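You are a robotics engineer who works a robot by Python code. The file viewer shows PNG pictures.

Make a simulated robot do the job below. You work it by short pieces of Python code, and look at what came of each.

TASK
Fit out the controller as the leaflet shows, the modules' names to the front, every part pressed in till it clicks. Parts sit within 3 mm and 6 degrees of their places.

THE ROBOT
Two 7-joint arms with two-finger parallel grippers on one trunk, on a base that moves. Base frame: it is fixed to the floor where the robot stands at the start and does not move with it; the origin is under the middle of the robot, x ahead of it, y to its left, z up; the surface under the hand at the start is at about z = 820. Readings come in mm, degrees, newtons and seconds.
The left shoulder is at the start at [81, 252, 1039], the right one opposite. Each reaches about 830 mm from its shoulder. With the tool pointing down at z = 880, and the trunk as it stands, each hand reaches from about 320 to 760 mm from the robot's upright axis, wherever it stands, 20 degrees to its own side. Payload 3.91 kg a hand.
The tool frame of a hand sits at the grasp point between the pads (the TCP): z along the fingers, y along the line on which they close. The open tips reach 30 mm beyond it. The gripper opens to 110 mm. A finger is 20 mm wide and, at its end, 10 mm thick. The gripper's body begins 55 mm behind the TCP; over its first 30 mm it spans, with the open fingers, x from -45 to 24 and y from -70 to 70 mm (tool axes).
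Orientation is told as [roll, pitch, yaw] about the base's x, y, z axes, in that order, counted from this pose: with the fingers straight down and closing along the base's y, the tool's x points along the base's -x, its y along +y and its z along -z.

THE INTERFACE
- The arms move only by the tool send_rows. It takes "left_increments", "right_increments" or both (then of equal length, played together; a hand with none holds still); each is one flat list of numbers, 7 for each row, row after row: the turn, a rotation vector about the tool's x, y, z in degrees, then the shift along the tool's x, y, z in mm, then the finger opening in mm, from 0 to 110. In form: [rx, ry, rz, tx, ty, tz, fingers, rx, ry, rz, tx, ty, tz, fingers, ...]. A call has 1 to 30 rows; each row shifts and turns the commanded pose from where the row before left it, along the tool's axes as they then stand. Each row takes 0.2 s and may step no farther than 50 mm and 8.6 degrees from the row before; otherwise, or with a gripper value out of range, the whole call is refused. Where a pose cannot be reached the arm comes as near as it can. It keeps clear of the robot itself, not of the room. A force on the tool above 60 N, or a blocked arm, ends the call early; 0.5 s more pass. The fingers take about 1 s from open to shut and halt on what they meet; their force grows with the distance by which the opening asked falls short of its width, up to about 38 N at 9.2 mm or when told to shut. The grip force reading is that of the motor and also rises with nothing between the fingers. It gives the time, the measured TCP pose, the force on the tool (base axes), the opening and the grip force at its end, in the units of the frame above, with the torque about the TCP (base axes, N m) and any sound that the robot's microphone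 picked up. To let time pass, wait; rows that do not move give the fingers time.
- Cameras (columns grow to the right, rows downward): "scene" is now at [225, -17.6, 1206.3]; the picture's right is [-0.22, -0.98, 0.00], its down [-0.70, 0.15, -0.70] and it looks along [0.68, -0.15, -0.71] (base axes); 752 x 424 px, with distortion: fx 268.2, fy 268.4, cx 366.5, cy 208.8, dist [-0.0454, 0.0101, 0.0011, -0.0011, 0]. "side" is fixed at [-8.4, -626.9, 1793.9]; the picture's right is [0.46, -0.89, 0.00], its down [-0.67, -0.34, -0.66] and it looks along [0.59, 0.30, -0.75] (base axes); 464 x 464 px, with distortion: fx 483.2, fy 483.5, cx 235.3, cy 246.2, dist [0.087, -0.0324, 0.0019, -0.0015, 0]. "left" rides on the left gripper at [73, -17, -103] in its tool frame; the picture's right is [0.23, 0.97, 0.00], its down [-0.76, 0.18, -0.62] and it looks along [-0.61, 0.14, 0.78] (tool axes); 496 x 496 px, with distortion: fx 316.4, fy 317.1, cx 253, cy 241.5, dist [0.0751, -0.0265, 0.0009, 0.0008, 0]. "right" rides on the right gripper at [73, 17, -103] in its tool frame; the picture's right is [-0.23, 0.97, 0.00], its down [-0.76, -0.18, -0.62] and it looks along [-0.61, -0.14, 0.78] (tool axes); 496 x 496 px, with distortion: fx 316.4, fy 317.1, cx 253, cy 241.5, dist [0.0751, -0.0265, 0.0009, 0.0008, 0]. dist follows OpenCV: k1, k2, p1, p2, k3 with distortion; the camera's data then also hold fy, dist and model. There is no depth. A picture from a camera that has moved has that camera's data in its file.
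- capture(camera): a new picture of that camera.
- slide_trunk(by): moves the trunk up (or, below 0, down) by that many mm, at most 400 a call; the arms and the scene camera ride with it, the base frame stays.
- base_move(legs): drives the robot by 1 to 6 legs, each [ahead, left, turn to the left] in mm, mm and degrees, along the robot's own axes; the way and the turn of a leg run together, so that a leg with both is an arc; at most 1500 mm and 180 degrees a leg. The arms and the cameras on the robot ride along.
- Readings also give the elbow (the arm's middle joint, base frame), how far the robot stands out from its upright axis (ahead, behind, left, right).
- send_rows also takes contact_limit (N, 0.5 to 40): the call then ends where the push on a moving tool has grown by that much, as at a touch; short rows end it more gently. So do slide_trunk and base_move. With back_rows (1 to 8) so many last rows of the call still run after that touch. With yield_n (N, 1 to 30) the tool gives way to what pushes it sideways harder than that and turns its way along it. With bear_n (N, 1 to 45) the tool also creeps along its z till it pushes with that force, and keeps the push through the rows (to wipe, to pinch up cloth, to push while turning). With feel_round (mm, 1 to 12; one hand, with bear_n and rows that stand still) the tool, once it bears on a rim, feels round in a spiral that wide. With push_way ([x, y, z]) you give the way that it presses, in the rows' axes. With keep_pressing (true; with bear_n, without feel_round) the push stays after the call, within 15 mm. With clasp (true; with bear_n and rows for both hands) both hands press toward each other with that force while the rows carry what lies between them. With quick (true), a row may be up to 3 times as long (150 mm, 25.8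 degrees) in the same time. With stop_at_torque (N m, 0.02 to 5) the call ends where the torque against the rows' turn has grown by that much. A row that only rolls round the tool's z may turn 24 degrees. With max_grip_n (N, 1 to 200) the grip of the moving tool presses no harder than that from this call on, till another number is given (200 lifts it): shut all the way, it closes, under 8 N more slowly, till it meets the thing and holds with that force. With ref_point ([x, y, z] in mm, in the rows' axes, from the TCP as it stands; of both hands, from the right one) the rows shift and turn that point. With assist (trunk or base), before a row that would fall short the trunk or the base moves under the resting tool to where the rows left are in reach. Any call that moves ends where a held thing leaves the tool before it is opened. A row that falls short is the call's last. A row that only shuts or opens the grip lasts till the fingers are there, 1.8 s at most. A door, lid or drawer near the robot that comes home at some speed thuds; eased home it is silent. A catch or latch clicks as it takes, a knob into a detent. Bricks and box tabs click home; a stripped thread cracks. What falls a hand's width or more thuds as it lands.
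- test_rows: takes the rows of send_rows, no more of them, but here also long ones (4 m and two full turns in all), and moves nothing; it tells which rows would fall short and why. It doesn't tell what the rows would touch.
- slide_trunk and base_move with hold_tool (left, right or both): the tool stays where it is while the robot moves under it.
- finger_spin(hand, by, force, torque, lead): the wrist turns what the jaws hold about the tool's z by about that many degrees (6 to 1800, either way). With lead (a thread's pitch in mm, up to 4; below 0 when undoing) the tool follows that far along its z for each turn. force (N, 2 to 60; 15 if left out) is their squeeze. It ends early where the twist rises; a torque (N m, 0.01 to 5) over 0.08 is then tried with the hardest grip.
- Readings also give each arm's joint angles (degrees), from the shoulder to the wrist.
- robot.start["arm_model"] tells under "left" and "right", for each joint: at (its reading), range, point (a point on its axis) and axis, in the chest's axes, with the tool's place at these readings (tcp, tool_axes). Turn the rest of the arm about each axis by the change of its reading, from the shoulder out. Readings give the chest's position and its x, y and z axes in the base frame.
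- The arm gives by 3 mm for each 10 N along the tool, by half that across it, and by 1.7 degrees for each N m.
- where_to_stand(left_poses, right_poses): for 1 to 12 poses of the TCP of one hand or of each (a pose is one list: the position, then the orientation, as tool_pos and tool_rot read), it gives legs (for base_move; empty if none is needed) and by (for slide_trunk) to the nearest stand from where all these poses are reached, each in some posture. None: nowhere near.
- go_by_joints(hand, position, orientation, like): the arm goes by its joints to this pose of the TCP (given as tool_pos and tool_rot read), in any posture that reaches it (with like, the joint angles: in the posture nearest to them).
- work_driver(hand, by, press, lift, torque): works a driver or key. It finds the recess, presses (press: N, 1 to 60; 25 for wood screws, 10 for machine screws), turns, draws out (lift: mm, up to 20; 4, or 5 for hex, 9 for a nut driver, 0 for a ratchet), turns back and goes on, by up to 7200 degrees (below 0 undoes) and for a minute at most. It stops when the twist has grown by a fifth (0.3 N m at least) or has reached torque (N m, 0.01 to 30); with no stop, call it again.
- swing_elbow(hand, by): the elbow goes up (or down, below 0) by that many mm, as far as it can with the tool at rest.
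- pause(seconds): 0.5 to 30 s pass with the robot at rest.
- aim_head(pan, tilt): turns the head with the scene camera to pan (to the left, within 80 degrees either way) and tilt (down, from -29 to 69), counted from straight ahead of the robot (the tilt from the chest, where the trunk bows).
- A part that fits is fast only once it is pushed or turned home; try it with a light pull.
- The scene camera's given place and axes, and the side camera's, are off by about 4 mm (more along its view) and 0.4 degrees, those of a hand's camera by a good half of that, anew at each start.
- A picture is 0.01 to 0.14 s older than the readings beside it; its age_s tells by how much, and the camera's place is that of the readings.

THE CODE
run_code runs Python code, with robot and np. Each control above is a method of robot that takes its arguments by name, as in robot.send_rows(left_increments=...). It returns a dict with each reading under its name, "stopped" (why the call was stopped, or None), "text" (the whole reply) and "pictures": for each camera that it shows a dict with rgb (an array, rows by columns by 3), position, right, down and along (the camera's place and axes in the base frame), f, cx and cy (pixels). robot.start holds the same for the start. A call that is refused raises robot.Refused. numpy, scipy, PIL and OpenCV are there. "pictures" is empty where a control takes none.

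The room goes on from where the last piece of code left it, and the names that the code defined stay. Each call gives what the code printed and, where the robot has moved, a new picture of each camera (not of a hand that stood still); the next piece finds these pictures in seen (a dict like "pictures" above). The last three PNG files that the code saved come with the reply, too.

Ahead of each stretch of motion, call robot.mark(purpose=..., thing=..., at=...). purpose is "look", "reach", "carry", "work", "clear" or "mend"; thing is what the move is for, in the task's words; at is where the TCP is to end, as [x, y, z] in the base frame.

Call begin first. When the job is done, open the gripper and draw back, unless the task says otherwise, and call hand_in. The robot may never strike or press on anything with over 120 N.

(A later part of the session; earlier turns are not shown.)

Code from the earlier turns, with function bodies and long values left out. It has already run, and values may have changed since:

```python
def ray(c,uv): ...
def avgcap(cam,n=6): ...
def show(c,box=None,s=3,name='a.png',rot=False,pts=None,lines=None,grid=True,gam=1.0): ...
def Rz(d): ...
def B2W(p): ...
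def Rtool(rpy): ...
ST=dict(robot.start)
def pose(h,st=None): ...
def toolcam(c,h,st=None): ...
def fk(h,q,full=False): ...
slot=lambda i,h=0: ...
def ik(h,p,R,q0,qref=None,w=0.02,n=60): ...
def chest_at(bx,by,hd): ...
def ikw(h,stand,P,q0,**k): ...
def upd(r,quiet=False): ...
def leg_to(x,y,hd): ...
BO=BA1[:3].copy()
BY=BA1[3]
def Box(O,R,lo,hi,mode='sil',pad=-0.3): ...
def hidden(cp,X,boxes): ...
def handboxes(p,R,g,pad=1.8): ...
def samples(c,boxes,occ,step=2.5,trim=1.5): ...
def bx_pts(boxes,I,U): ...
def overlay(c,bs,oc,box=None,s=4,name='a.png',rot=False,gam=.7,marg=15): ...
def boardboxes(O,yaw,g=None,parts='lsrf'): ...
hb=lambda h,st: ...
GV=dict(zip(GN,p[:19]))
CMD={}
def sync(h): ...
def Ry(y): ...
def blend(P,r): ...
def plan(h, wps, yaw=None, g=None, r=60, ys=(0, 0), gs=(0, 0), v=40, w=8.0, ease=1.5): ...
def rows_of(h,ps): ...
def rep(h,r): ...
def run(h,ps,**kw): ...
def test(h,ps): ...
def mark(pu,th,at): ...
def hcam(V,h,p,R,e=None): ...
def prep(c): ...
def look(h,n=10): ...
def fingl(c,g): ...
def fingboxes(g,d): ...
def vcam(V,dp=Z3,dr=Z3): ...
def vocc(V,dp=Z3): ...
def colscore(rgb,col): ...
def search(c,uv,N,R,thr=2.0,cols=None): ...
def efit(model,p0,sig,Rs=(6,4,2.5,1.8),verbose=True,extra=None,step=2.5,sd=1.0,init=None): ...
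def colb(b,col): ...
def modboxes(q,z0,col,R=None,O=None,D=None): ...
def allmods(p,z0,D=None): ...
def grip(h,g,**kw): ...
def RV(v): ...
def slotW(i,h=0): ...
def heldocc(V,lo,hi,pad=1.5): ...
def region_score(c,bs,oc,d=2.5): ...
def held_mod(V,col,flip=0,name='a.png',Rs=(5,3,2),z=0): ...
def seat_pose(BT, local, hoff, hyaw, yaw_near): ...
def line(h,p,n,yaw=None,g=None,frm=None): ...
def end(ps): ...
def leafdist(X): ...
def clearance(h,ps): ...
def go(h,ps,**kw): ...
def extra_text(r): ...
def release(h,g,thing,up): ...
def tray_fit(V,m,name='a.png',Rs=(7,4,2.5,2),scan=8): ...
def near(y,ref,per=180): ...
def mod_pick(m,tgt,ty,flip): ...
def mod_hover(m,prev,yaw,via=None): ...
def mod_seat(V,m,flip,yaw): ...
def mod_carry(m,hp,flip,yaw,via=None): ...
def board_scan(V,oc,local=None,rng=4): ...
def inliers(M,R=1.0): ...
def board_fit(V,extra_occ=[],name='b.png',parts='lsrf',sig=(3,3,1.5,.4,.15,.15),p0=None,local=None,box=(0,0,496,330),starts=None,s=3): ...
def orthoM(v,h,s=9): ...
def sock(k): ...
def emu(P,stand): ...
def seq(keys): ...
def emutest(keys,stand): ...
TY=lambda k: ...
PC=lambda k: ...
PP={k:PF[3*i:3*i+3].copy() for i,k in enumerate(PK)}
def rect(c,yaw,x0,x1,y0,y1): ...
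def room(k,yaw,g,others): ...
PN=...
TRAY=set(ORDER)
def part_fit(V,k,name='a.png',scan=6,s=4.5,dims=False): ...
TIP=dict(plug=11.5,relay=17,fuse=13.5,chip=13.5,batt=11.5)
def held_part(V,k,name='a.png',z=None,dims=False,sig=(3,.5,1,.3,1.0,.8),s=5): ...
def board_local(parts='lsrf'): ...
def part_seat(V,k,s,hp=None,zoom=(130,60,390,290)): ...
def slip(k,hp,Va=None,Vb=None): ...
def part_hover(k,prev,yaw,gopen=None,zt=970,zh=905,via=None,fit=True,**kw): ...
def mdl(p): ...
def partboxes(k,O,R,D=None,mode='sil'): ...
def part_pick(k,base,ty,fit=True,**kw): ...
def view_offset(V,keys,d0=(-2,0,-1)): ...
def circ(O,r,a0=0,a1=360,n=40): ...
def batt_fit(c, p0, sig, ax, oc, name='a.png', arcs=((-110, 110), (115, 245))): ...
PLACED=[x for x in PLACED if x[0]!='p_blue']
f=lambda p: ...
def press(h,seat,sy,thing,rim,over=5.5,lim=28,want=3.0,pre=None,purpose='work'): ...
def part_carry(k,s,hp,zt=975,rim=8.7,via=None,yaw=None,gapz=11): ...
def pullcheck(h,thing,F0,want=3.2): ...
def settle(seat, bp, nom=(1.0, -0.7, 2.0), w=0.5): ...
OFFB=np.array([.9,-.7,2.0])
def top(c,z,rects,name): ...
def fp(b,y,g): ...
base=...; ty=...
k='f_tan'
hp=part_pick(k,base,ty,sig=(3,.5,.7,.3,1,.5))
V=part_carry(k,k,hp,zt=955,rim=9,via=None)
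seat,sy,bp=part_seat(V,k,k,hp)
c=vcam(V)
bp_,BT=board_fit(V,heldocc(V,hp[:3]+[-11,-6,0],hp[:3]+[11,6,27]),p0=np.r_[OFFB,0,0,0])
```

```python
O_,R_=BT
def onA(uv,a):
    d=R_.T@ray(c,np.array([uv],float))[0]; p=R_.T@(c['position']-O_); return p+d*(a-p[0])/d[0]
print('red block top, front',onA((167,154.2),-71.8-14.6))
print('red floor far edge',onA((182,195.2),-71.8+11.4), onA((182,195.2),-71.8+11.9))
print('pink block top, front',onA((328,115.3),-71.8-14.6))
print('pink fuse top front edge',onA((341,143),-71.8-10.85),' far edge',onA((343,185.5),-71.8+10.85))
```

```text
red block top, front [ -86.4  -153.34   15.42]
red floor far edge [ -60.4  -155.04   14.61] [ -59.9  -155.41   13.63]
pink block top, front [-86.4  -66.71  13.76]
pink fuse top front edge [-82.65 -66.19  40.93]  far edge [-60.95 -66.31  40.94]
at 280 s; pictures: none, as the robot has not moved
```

```python
ok=press('right',settle(seat,bp)+[0,0,1.3],sy,PN[k],7.5)
print(ok)
if ok:
    PLACED.append((k,k)); PP['f_red']=np.array([706.5,-722.5,-0.5]) if isinstance(PP['f_red'],np.ndarray) else PP['f_red']
    TIP['fuse']=15.5
    base,ty=part_hover('f_red',k,PP['f_red'][2],gopen=23,zt=950,zh=903)
    print(base,ty)
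```

```text
t 281.9 pos [420.6, -287.3, 885.3] rot [0.1, -0.1, -6.3] d [-0.8  0.6  5. ] F [-0.2, -2.5, 13.4] T [-0.07, 0.02, -0.02] gap 10.5 37.7 stop None ['left_mean force: [0.11, 0.28, 0.28]', 'right_mean force: [0.01, -1.58, 13.3]', 'heard: snap']
t 282.8 pos [420.7, -287.1, 885.4] rot [-0.1, -0.1, -6.4] d [-0.7  0.8 -1.5] F [-0.9, -2.8, -2.0] T [-0.09, -0.05, 0.02] gap 10.5 37.5 stop None ['left_mean force: [-0.45, -0.06, 0.22]', 'right_mean force: [-0.69, -2.43, -1.58]']
t 283.5 pos [420.8, -287.1, 885.6] rot [-0.1, 0.0, -6.4] d [-0.6  0.8 -1.9] F [-0.8, -2.4, -4.7] T [-0.08, 0.02, 0.0] gap 10.5 37.9 stop None ['left_mean force: [0.14, 0.07, 0.86]', 'right_mean force: [-0.3, -2.72, -4.93]']
True
t 284.5 pos [420.8, -287.0, 885.6] rot [-0.1, 0.0, -6.4] d [-0.6  0.9 -1.9] F [-0.3, 0.2, -0.2] T [-0.04, 0.02, 0.03] gap 21.8 0.1 stop None ['left_mean force: [-0.04, 0.09, -0.04]', 'right_mean force: [-0.17, -0.28, 0.4]']
17 rows; leaflet clearance 110 ; every row is in reach
t 288.4 pos [707.5, -720.0, 901.9] rot [0.1, -0.2, -0.6] d [-1.   1.9 -1.1] F [-0.9, 0.8, -1.0] T [0.0, -0.01, 0.01] gap 21.8 0.1 stop None []
[115.9, 79.2, -71.2, 69.2, 84.7, -100.0, 10.5]
n 75 of 75 rms 0.25
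f_red offset [ 3.5  -1.43  0.27  0.22  0.   -0.    0.  ] sd [0.35 0.13 0.76 0.69]
[ 710.   -723.93  822.27] -0.2819839278952383
[ 710.   -723.93  822.27] -0.2819839278952383
at 288 s; pictures: scene, right, side, a.png
```

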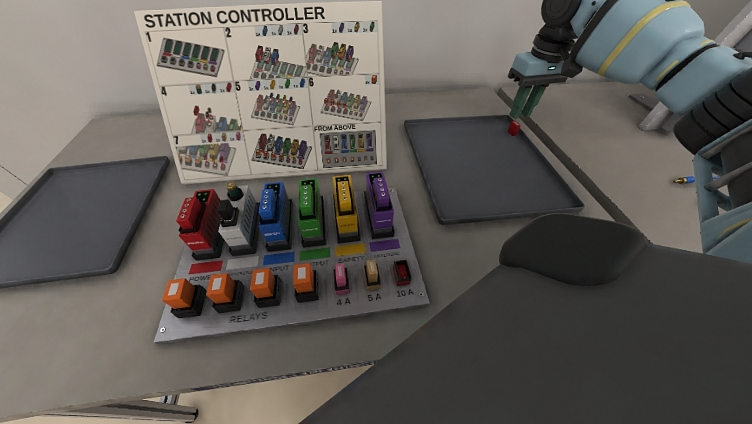

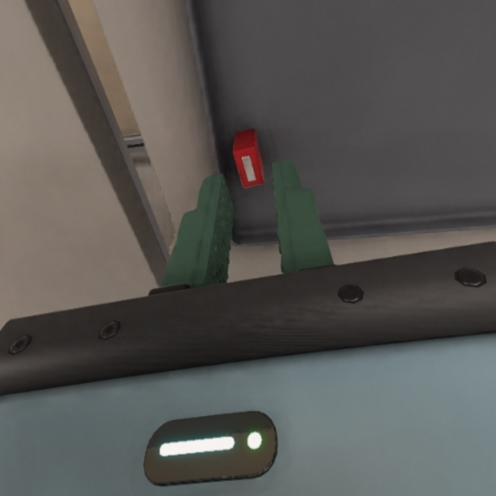

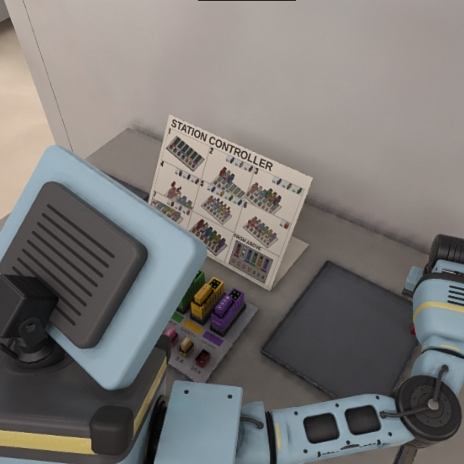

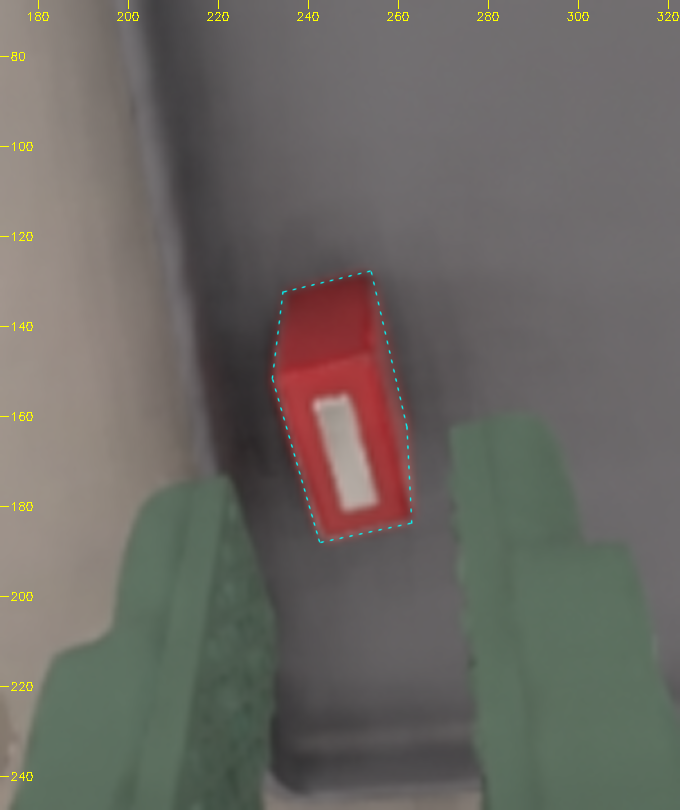

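```python
k='f_red'
hp=part_pick(k,base,ty,sig=(3,.5,.7,.3,1,.5))
print(hp)
V=part_carry(k,k,hp,zt=955,rim=9,via=[[560,-545,955]]); slip(k,hp)
seat,sy,bp=part_seat(V,k,k,hp)
print(seat,sy,bp)
```

```text
t 289.9 pos [710.6, -721.8, 868.5] rot [0.1, -0.2, -0.2] d [0.6 2.1 0.7] F [0.8, -0.3, -0.1] T [-0.03, 0.02, -0.01] gap 10.8 38.5 stop None []
n 37 of 39 rms 0.38
held bottom centre, rot [ -1.61   0.01 -46.2   -0.04  -1.23  -0.05  -0.    -0.    -0.  ] sd [0.37 0.19 0.61 0.29 0.72 0.49]
[ -1.61   0.01 -46.2   -0.04  -1.23  -0.05  -0.    -0.    -0.  ]
18 rows; leaflet clearance 137 ; every row is in reach
t 294.0 pos [418.8, -329.3, 908.0] rot [0.0, 0.1, -6.0] d [1.1 2.2 1.3] F [0.6, -0.4, -0.4] T [-0.03, 0.0, -0.02] gap 10.8 37.0 stop None []
[123.9, 51.7, -75.7, 142.6, 101.8, -98.5, 118.4]
slip px (np.float64(0.0), np.float64(0.0)) corr 0.93
[(366, [1.1, -3.1, 0.1]), (366, [1.1, -3.1, 0.1]), (366, [1.1, -3.1, 0.1]), (366, [1.1, -3.1, 0.1]), (202, [1.3, 1.3, 0.4])]
n 481 of 528 rms 0.33
board offset [ 1.09 -3.14 -0.06 -0.25 -0.17  0.01] sd [0.13 0.07 0.26 0.06 0.09 0.1 ]
seat [ 417.92 -333.93  884.64] -6.504082247488372 from [ 417.73 -331.52  906.7 ]
[ 417.92 -333.93  884.64] -6.504082247488372 [ 1.09 -3.14 -0.06 -0.25 -0.17  0.01]
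at 294 s; pictures: scene, right, side, a.png, b.png
```

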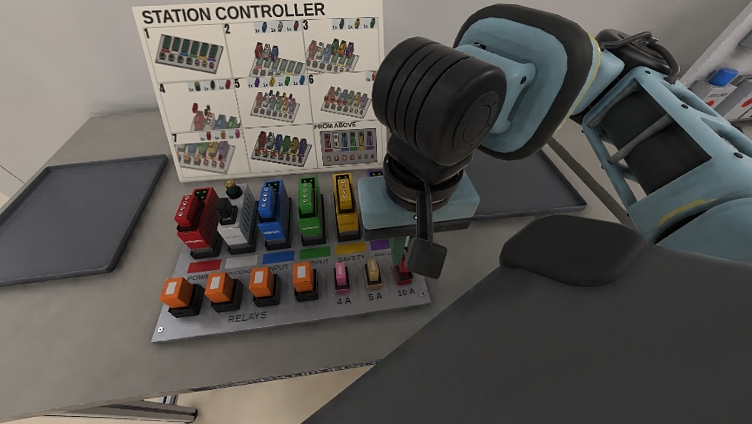

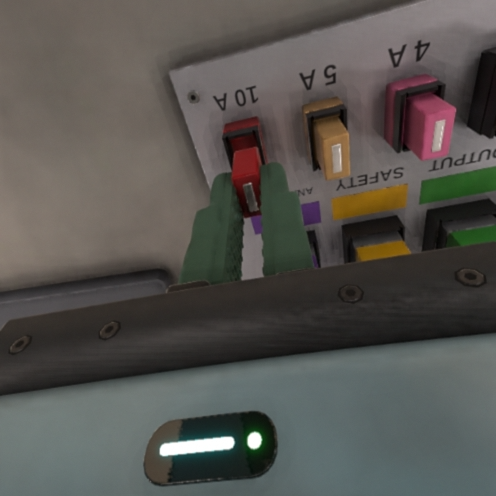

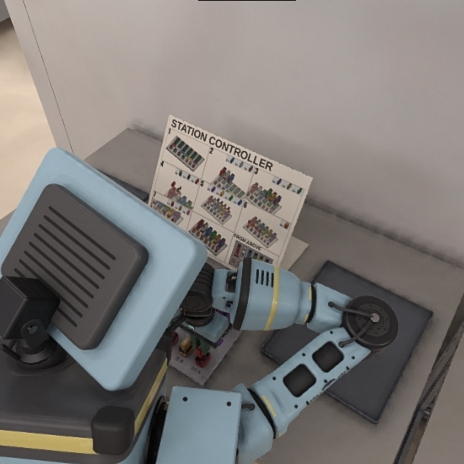

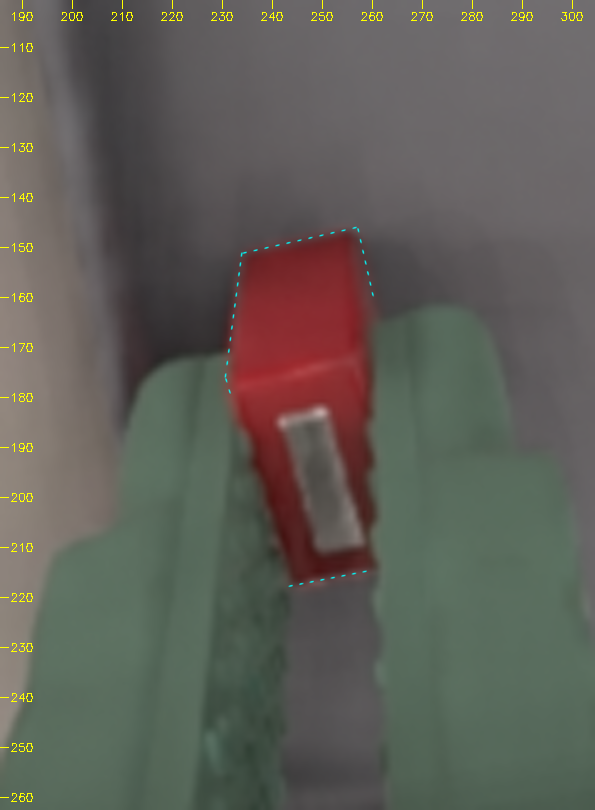

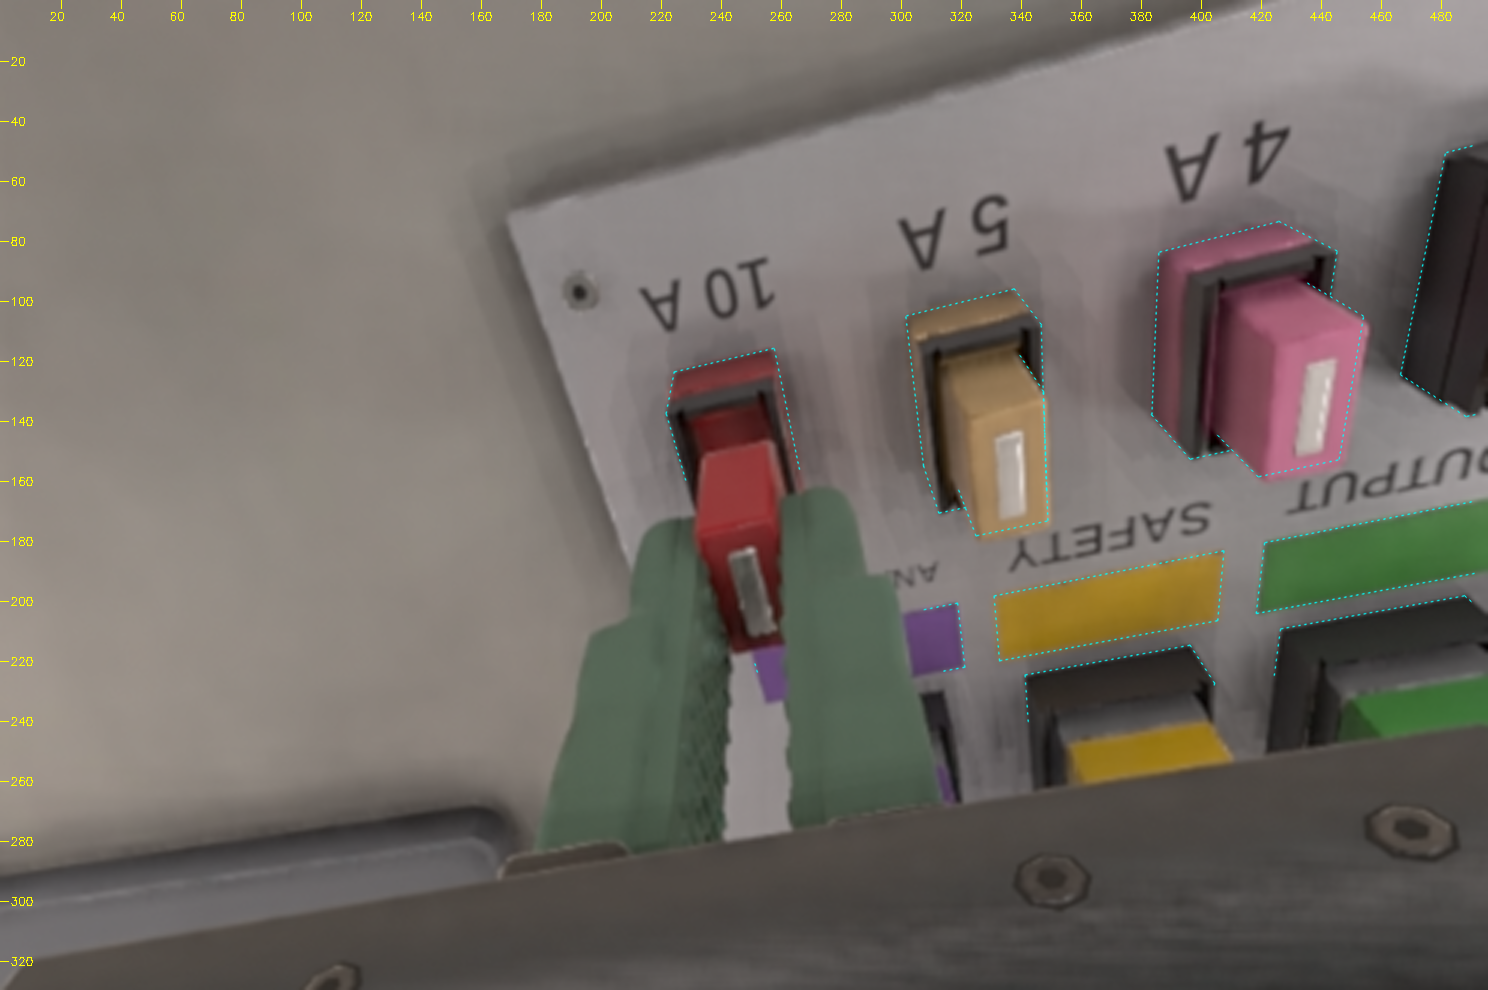

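```python
tg=settle(seat,bp)+[0,0,1.5]
t=robot.test_rows(right_increments=rows_of('right',line('right',tg-[0,0,6],6,yaw=sy))); print(t['text'][:300])
if t['text'].startswith('every row'):
    ok=press('right',tg,sy,PN[k],7.5); print(ok, ST['right_joint angles'])
```

```text
every row is in reach
t 295.7 pos [418.9, -331.9, 888.0] rot [0.1, 0.0, -6.6] d [1.  0.8 6.3] F [0.7, -2.3, 15.1] T [-0.05, 0.04, -0.02] gap 10.8 38.0 stop None ['left_mean force: [-0.23, -0.14, -0.66]', 'right_mean force: [0.52, -1.69, 15.68]', 'heard: snap']
t 296.6 pos [419.0, -331.7, 888.3] rot [-0.1, 0.1, -6.6] d [ 1.1  1.  -1. ] F [-1.1, -2.6, -4.1] T [-0.1, -0.01, 0.02] gap 10.8 38.1 stop None ['left_mean force: [0.22, -0.03, 0.18]', 'right_mean force: [-0.63, -1.94, -4.41]']
True [121.5, 52.5, -78.5, 143.5, 97.4, -97.0, 118.5]
at 297 s; pictures: scene, right, side
```

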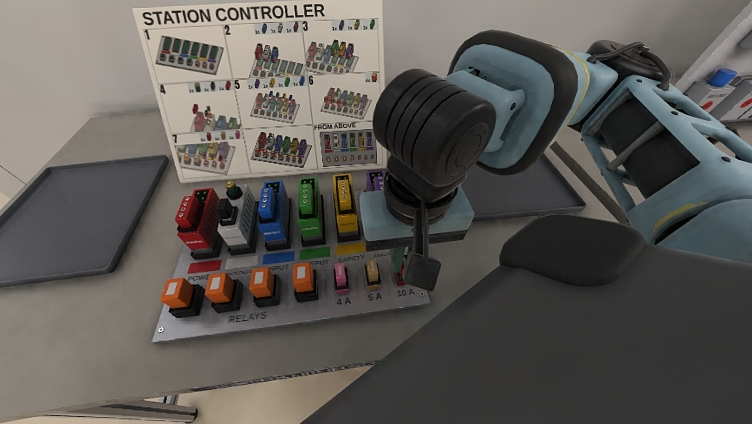

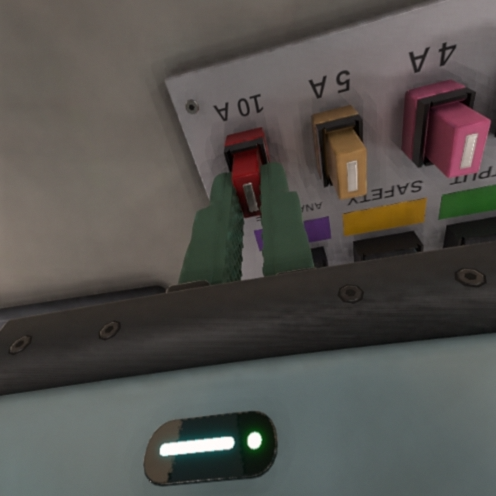

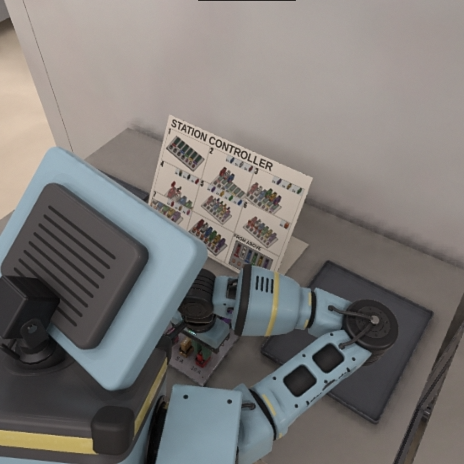

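```python
PLACED.append((k,k))
p0=CMD['right']['p'].copy(); endp=np.array([440,-560,1020.])
mark('clear',PN[k],endp); grip('right',24)
ps=plan('right',[np.r_[p0[:2],965],endp],yaw=CMD['right']['yaw'],g=70,r=[(35,50)],gs=(60,10))
r=go('right',ps)
```

```text
t 297.6 pos [419.1, -331.6, 888.4] rot [-0.1, 0.1, -6.6] d [ 1.2  1.1 -0.9] F [-0.7, -1.3, 0.8] T [-0.02, 0.02, -0.01] gap 23.7 0.1 stop None ['left_mean force: [-0.04, 0.07, 0.27]', 'right_mean force: [-0.02, -0.43, -0.41]']
9 rows; leaflet clearance 183 ; every row is in reach
t 300.6 pos [441.1, -559.3, 1021.8] rot [0.1, 0.1, -6.4] d [1.1 0.7 1.8] F [-0.3, 0.3, 0.6] T [0.0, 0.02, -0.03] gap 69.4 0.0 stop None []
[110.7, 99.0, -39.5, 134.8, 120.2, -114.1, 70.4]
at 301 s; pictures: scene, right, side
```

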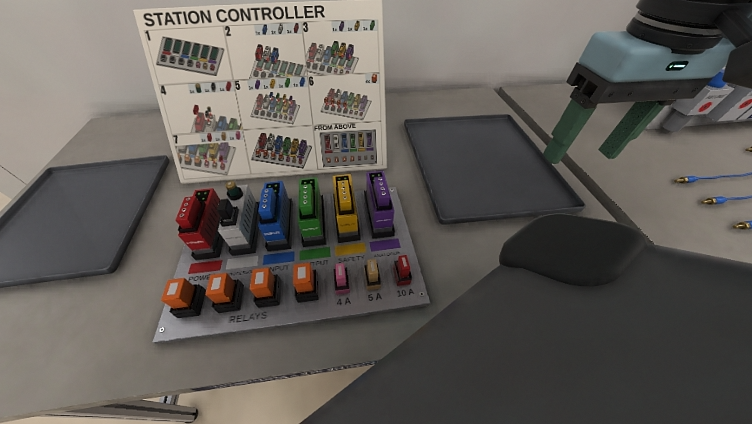

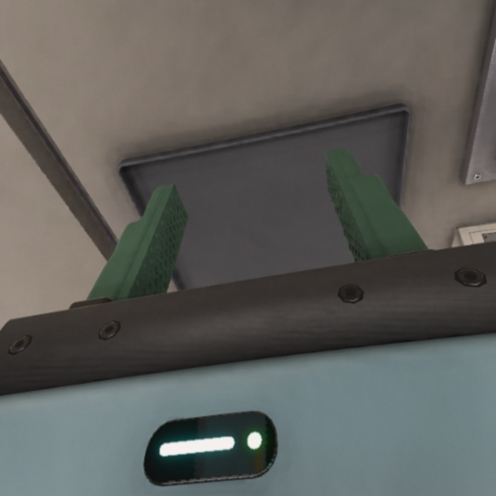

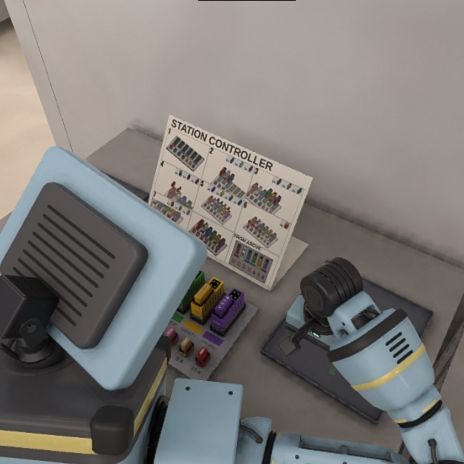

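```python
S=avgcap('scene')
show(S,box=(145,165,440,345),s=5,name='a.png',gam=.8,grid=False)
show(S,box=(150,95,395,180),s=6,name='b.png',grid=False)
S2=avgcap('side'); show(S2,box=(150,190,320,390),s=5,name='c.png',gam=.8,grid=False)
print(PLACED,len(PLACED),TRAY)
```

```text
[('p_red', 'p_red'), ('chip', 'chip'), ('batt', 'batt'), ('p_green', 'p_green'), ('p_blue', 'p_blue'), ('p_yellow', 'p_yellow'), ('p_purple', 'p_purple'), ('rC', 'R0'), ('rD', 'R1'), ('rB', 'R2'), ('rA', 'R3'), ('f_pink', 'f_pink'), ('f_tan', 'f_tan'), ('f_red', 'f_red')] 14 set()
at 301 s; pictures: a.png, b.png, c.png
```

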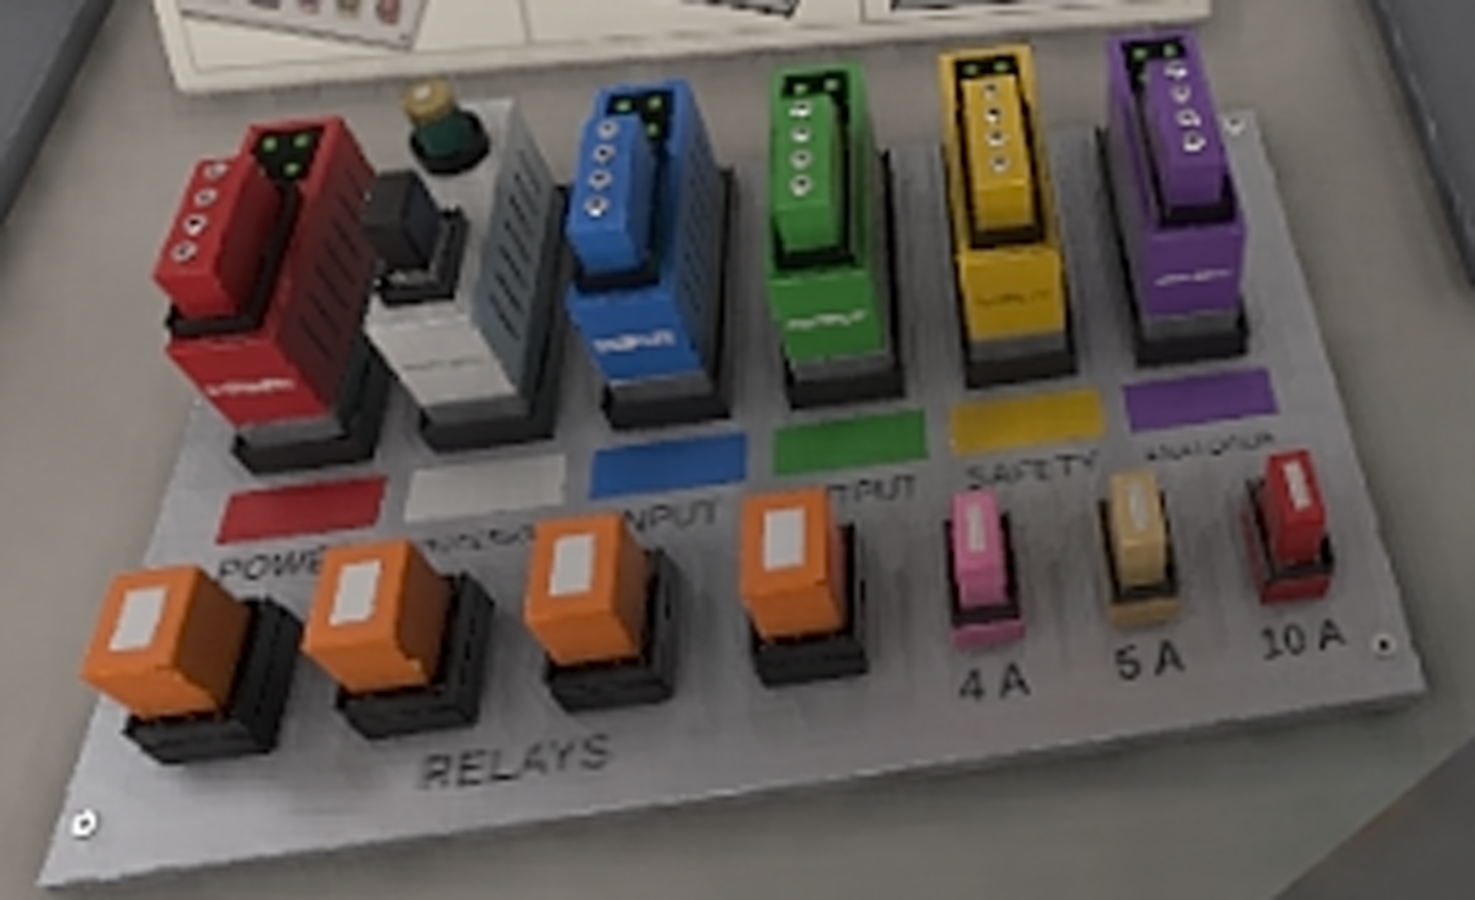

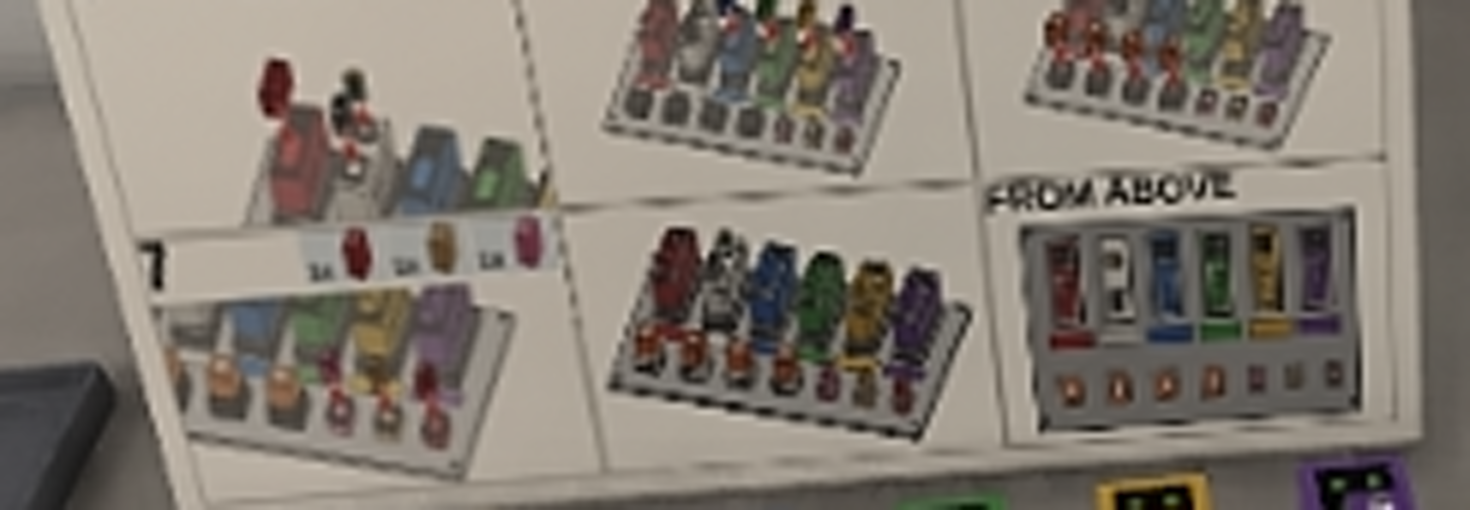

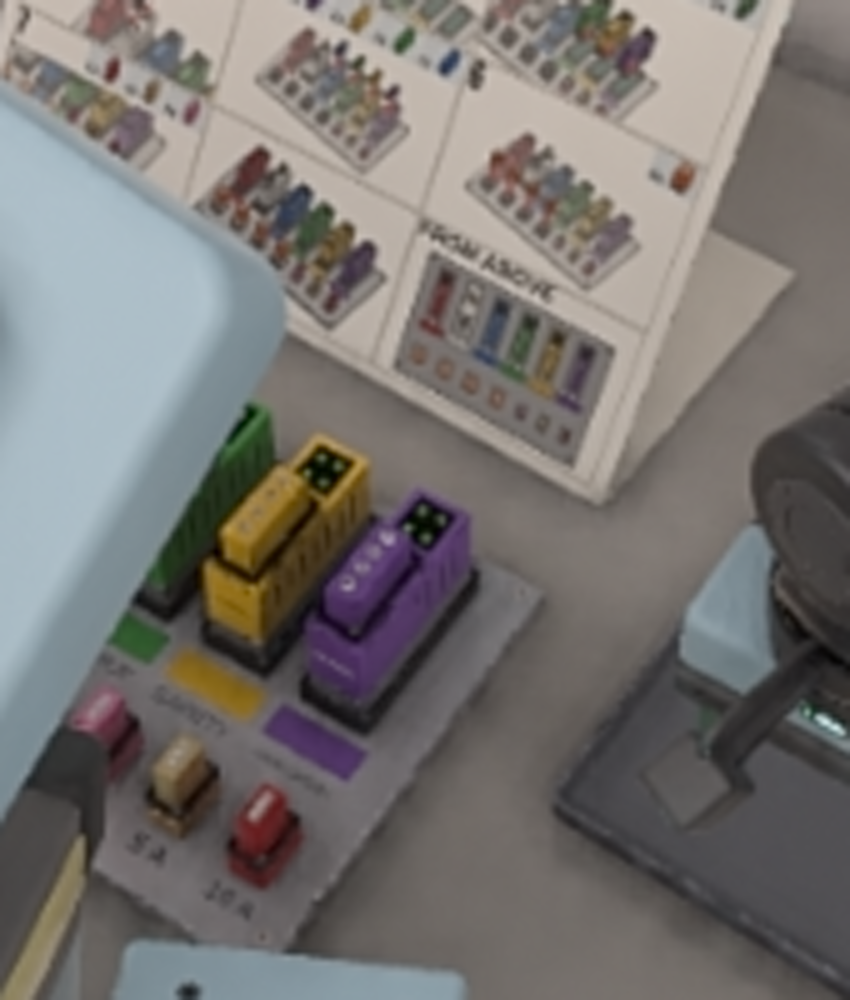

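```python
L=board_local('lsrf')
def mdl(p):
    R=RV([p[4],p[5],0])@Rz(BY+p[3]); O=BO+p[:3]
    return [(S,[dict(b,c=O+R@b['c'],R=R@b['R']) for b in L],[])]
G=[np.array([x,y,0,0,0,0.]) for x in range(-10,11,2) for y in range(-10,11,2)]
C=[]
for g in G[::3]:
    p=efit(mdl,np.zeros(6),(8,8,8,1,.7,.7),Rs=(3,2),init=g,verbose=False,step=3); C.append((inliers(mdl(p)),p))
C.sort(key=lambda x:-x[0]); p=efit(mdl,np.zeros(6),(8,8,8,1,.7,.7),Rs=(1.8,1.5),init=C[0][1]); print(p)
overlay(*mdl(p)[0],box=(145,165,440,345),s=5,name='a.png')
```

```text
n 1199 of 1293 rms 0.33
[-1.73  1.91  8.84  0.01 -0.09  0.44]
at 301 s; pictures: a.png
```

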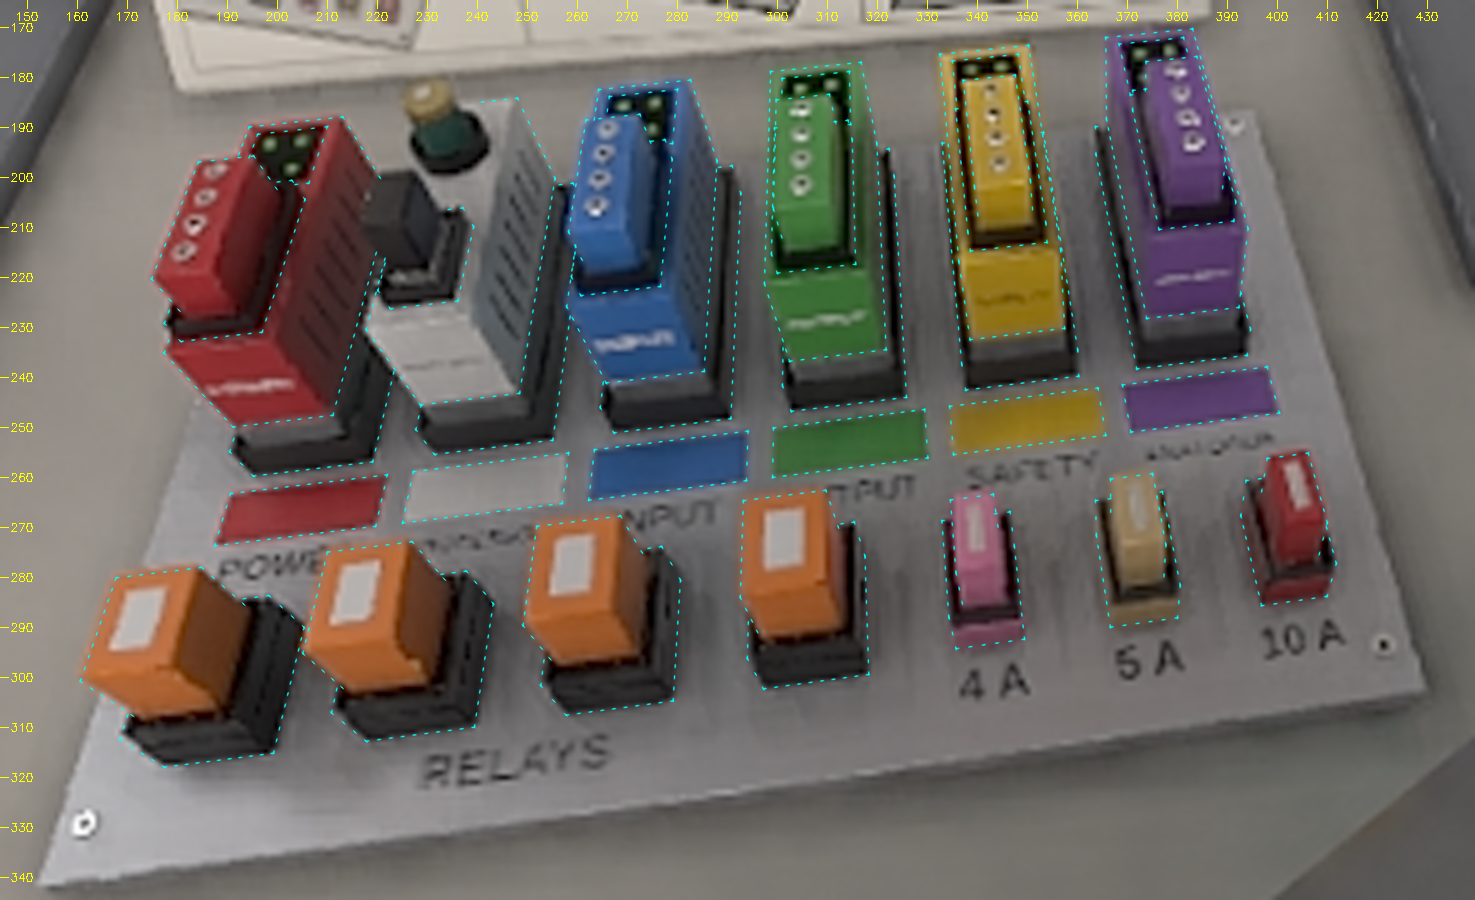

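Request:
hand_in()

```text
Handed in.
```

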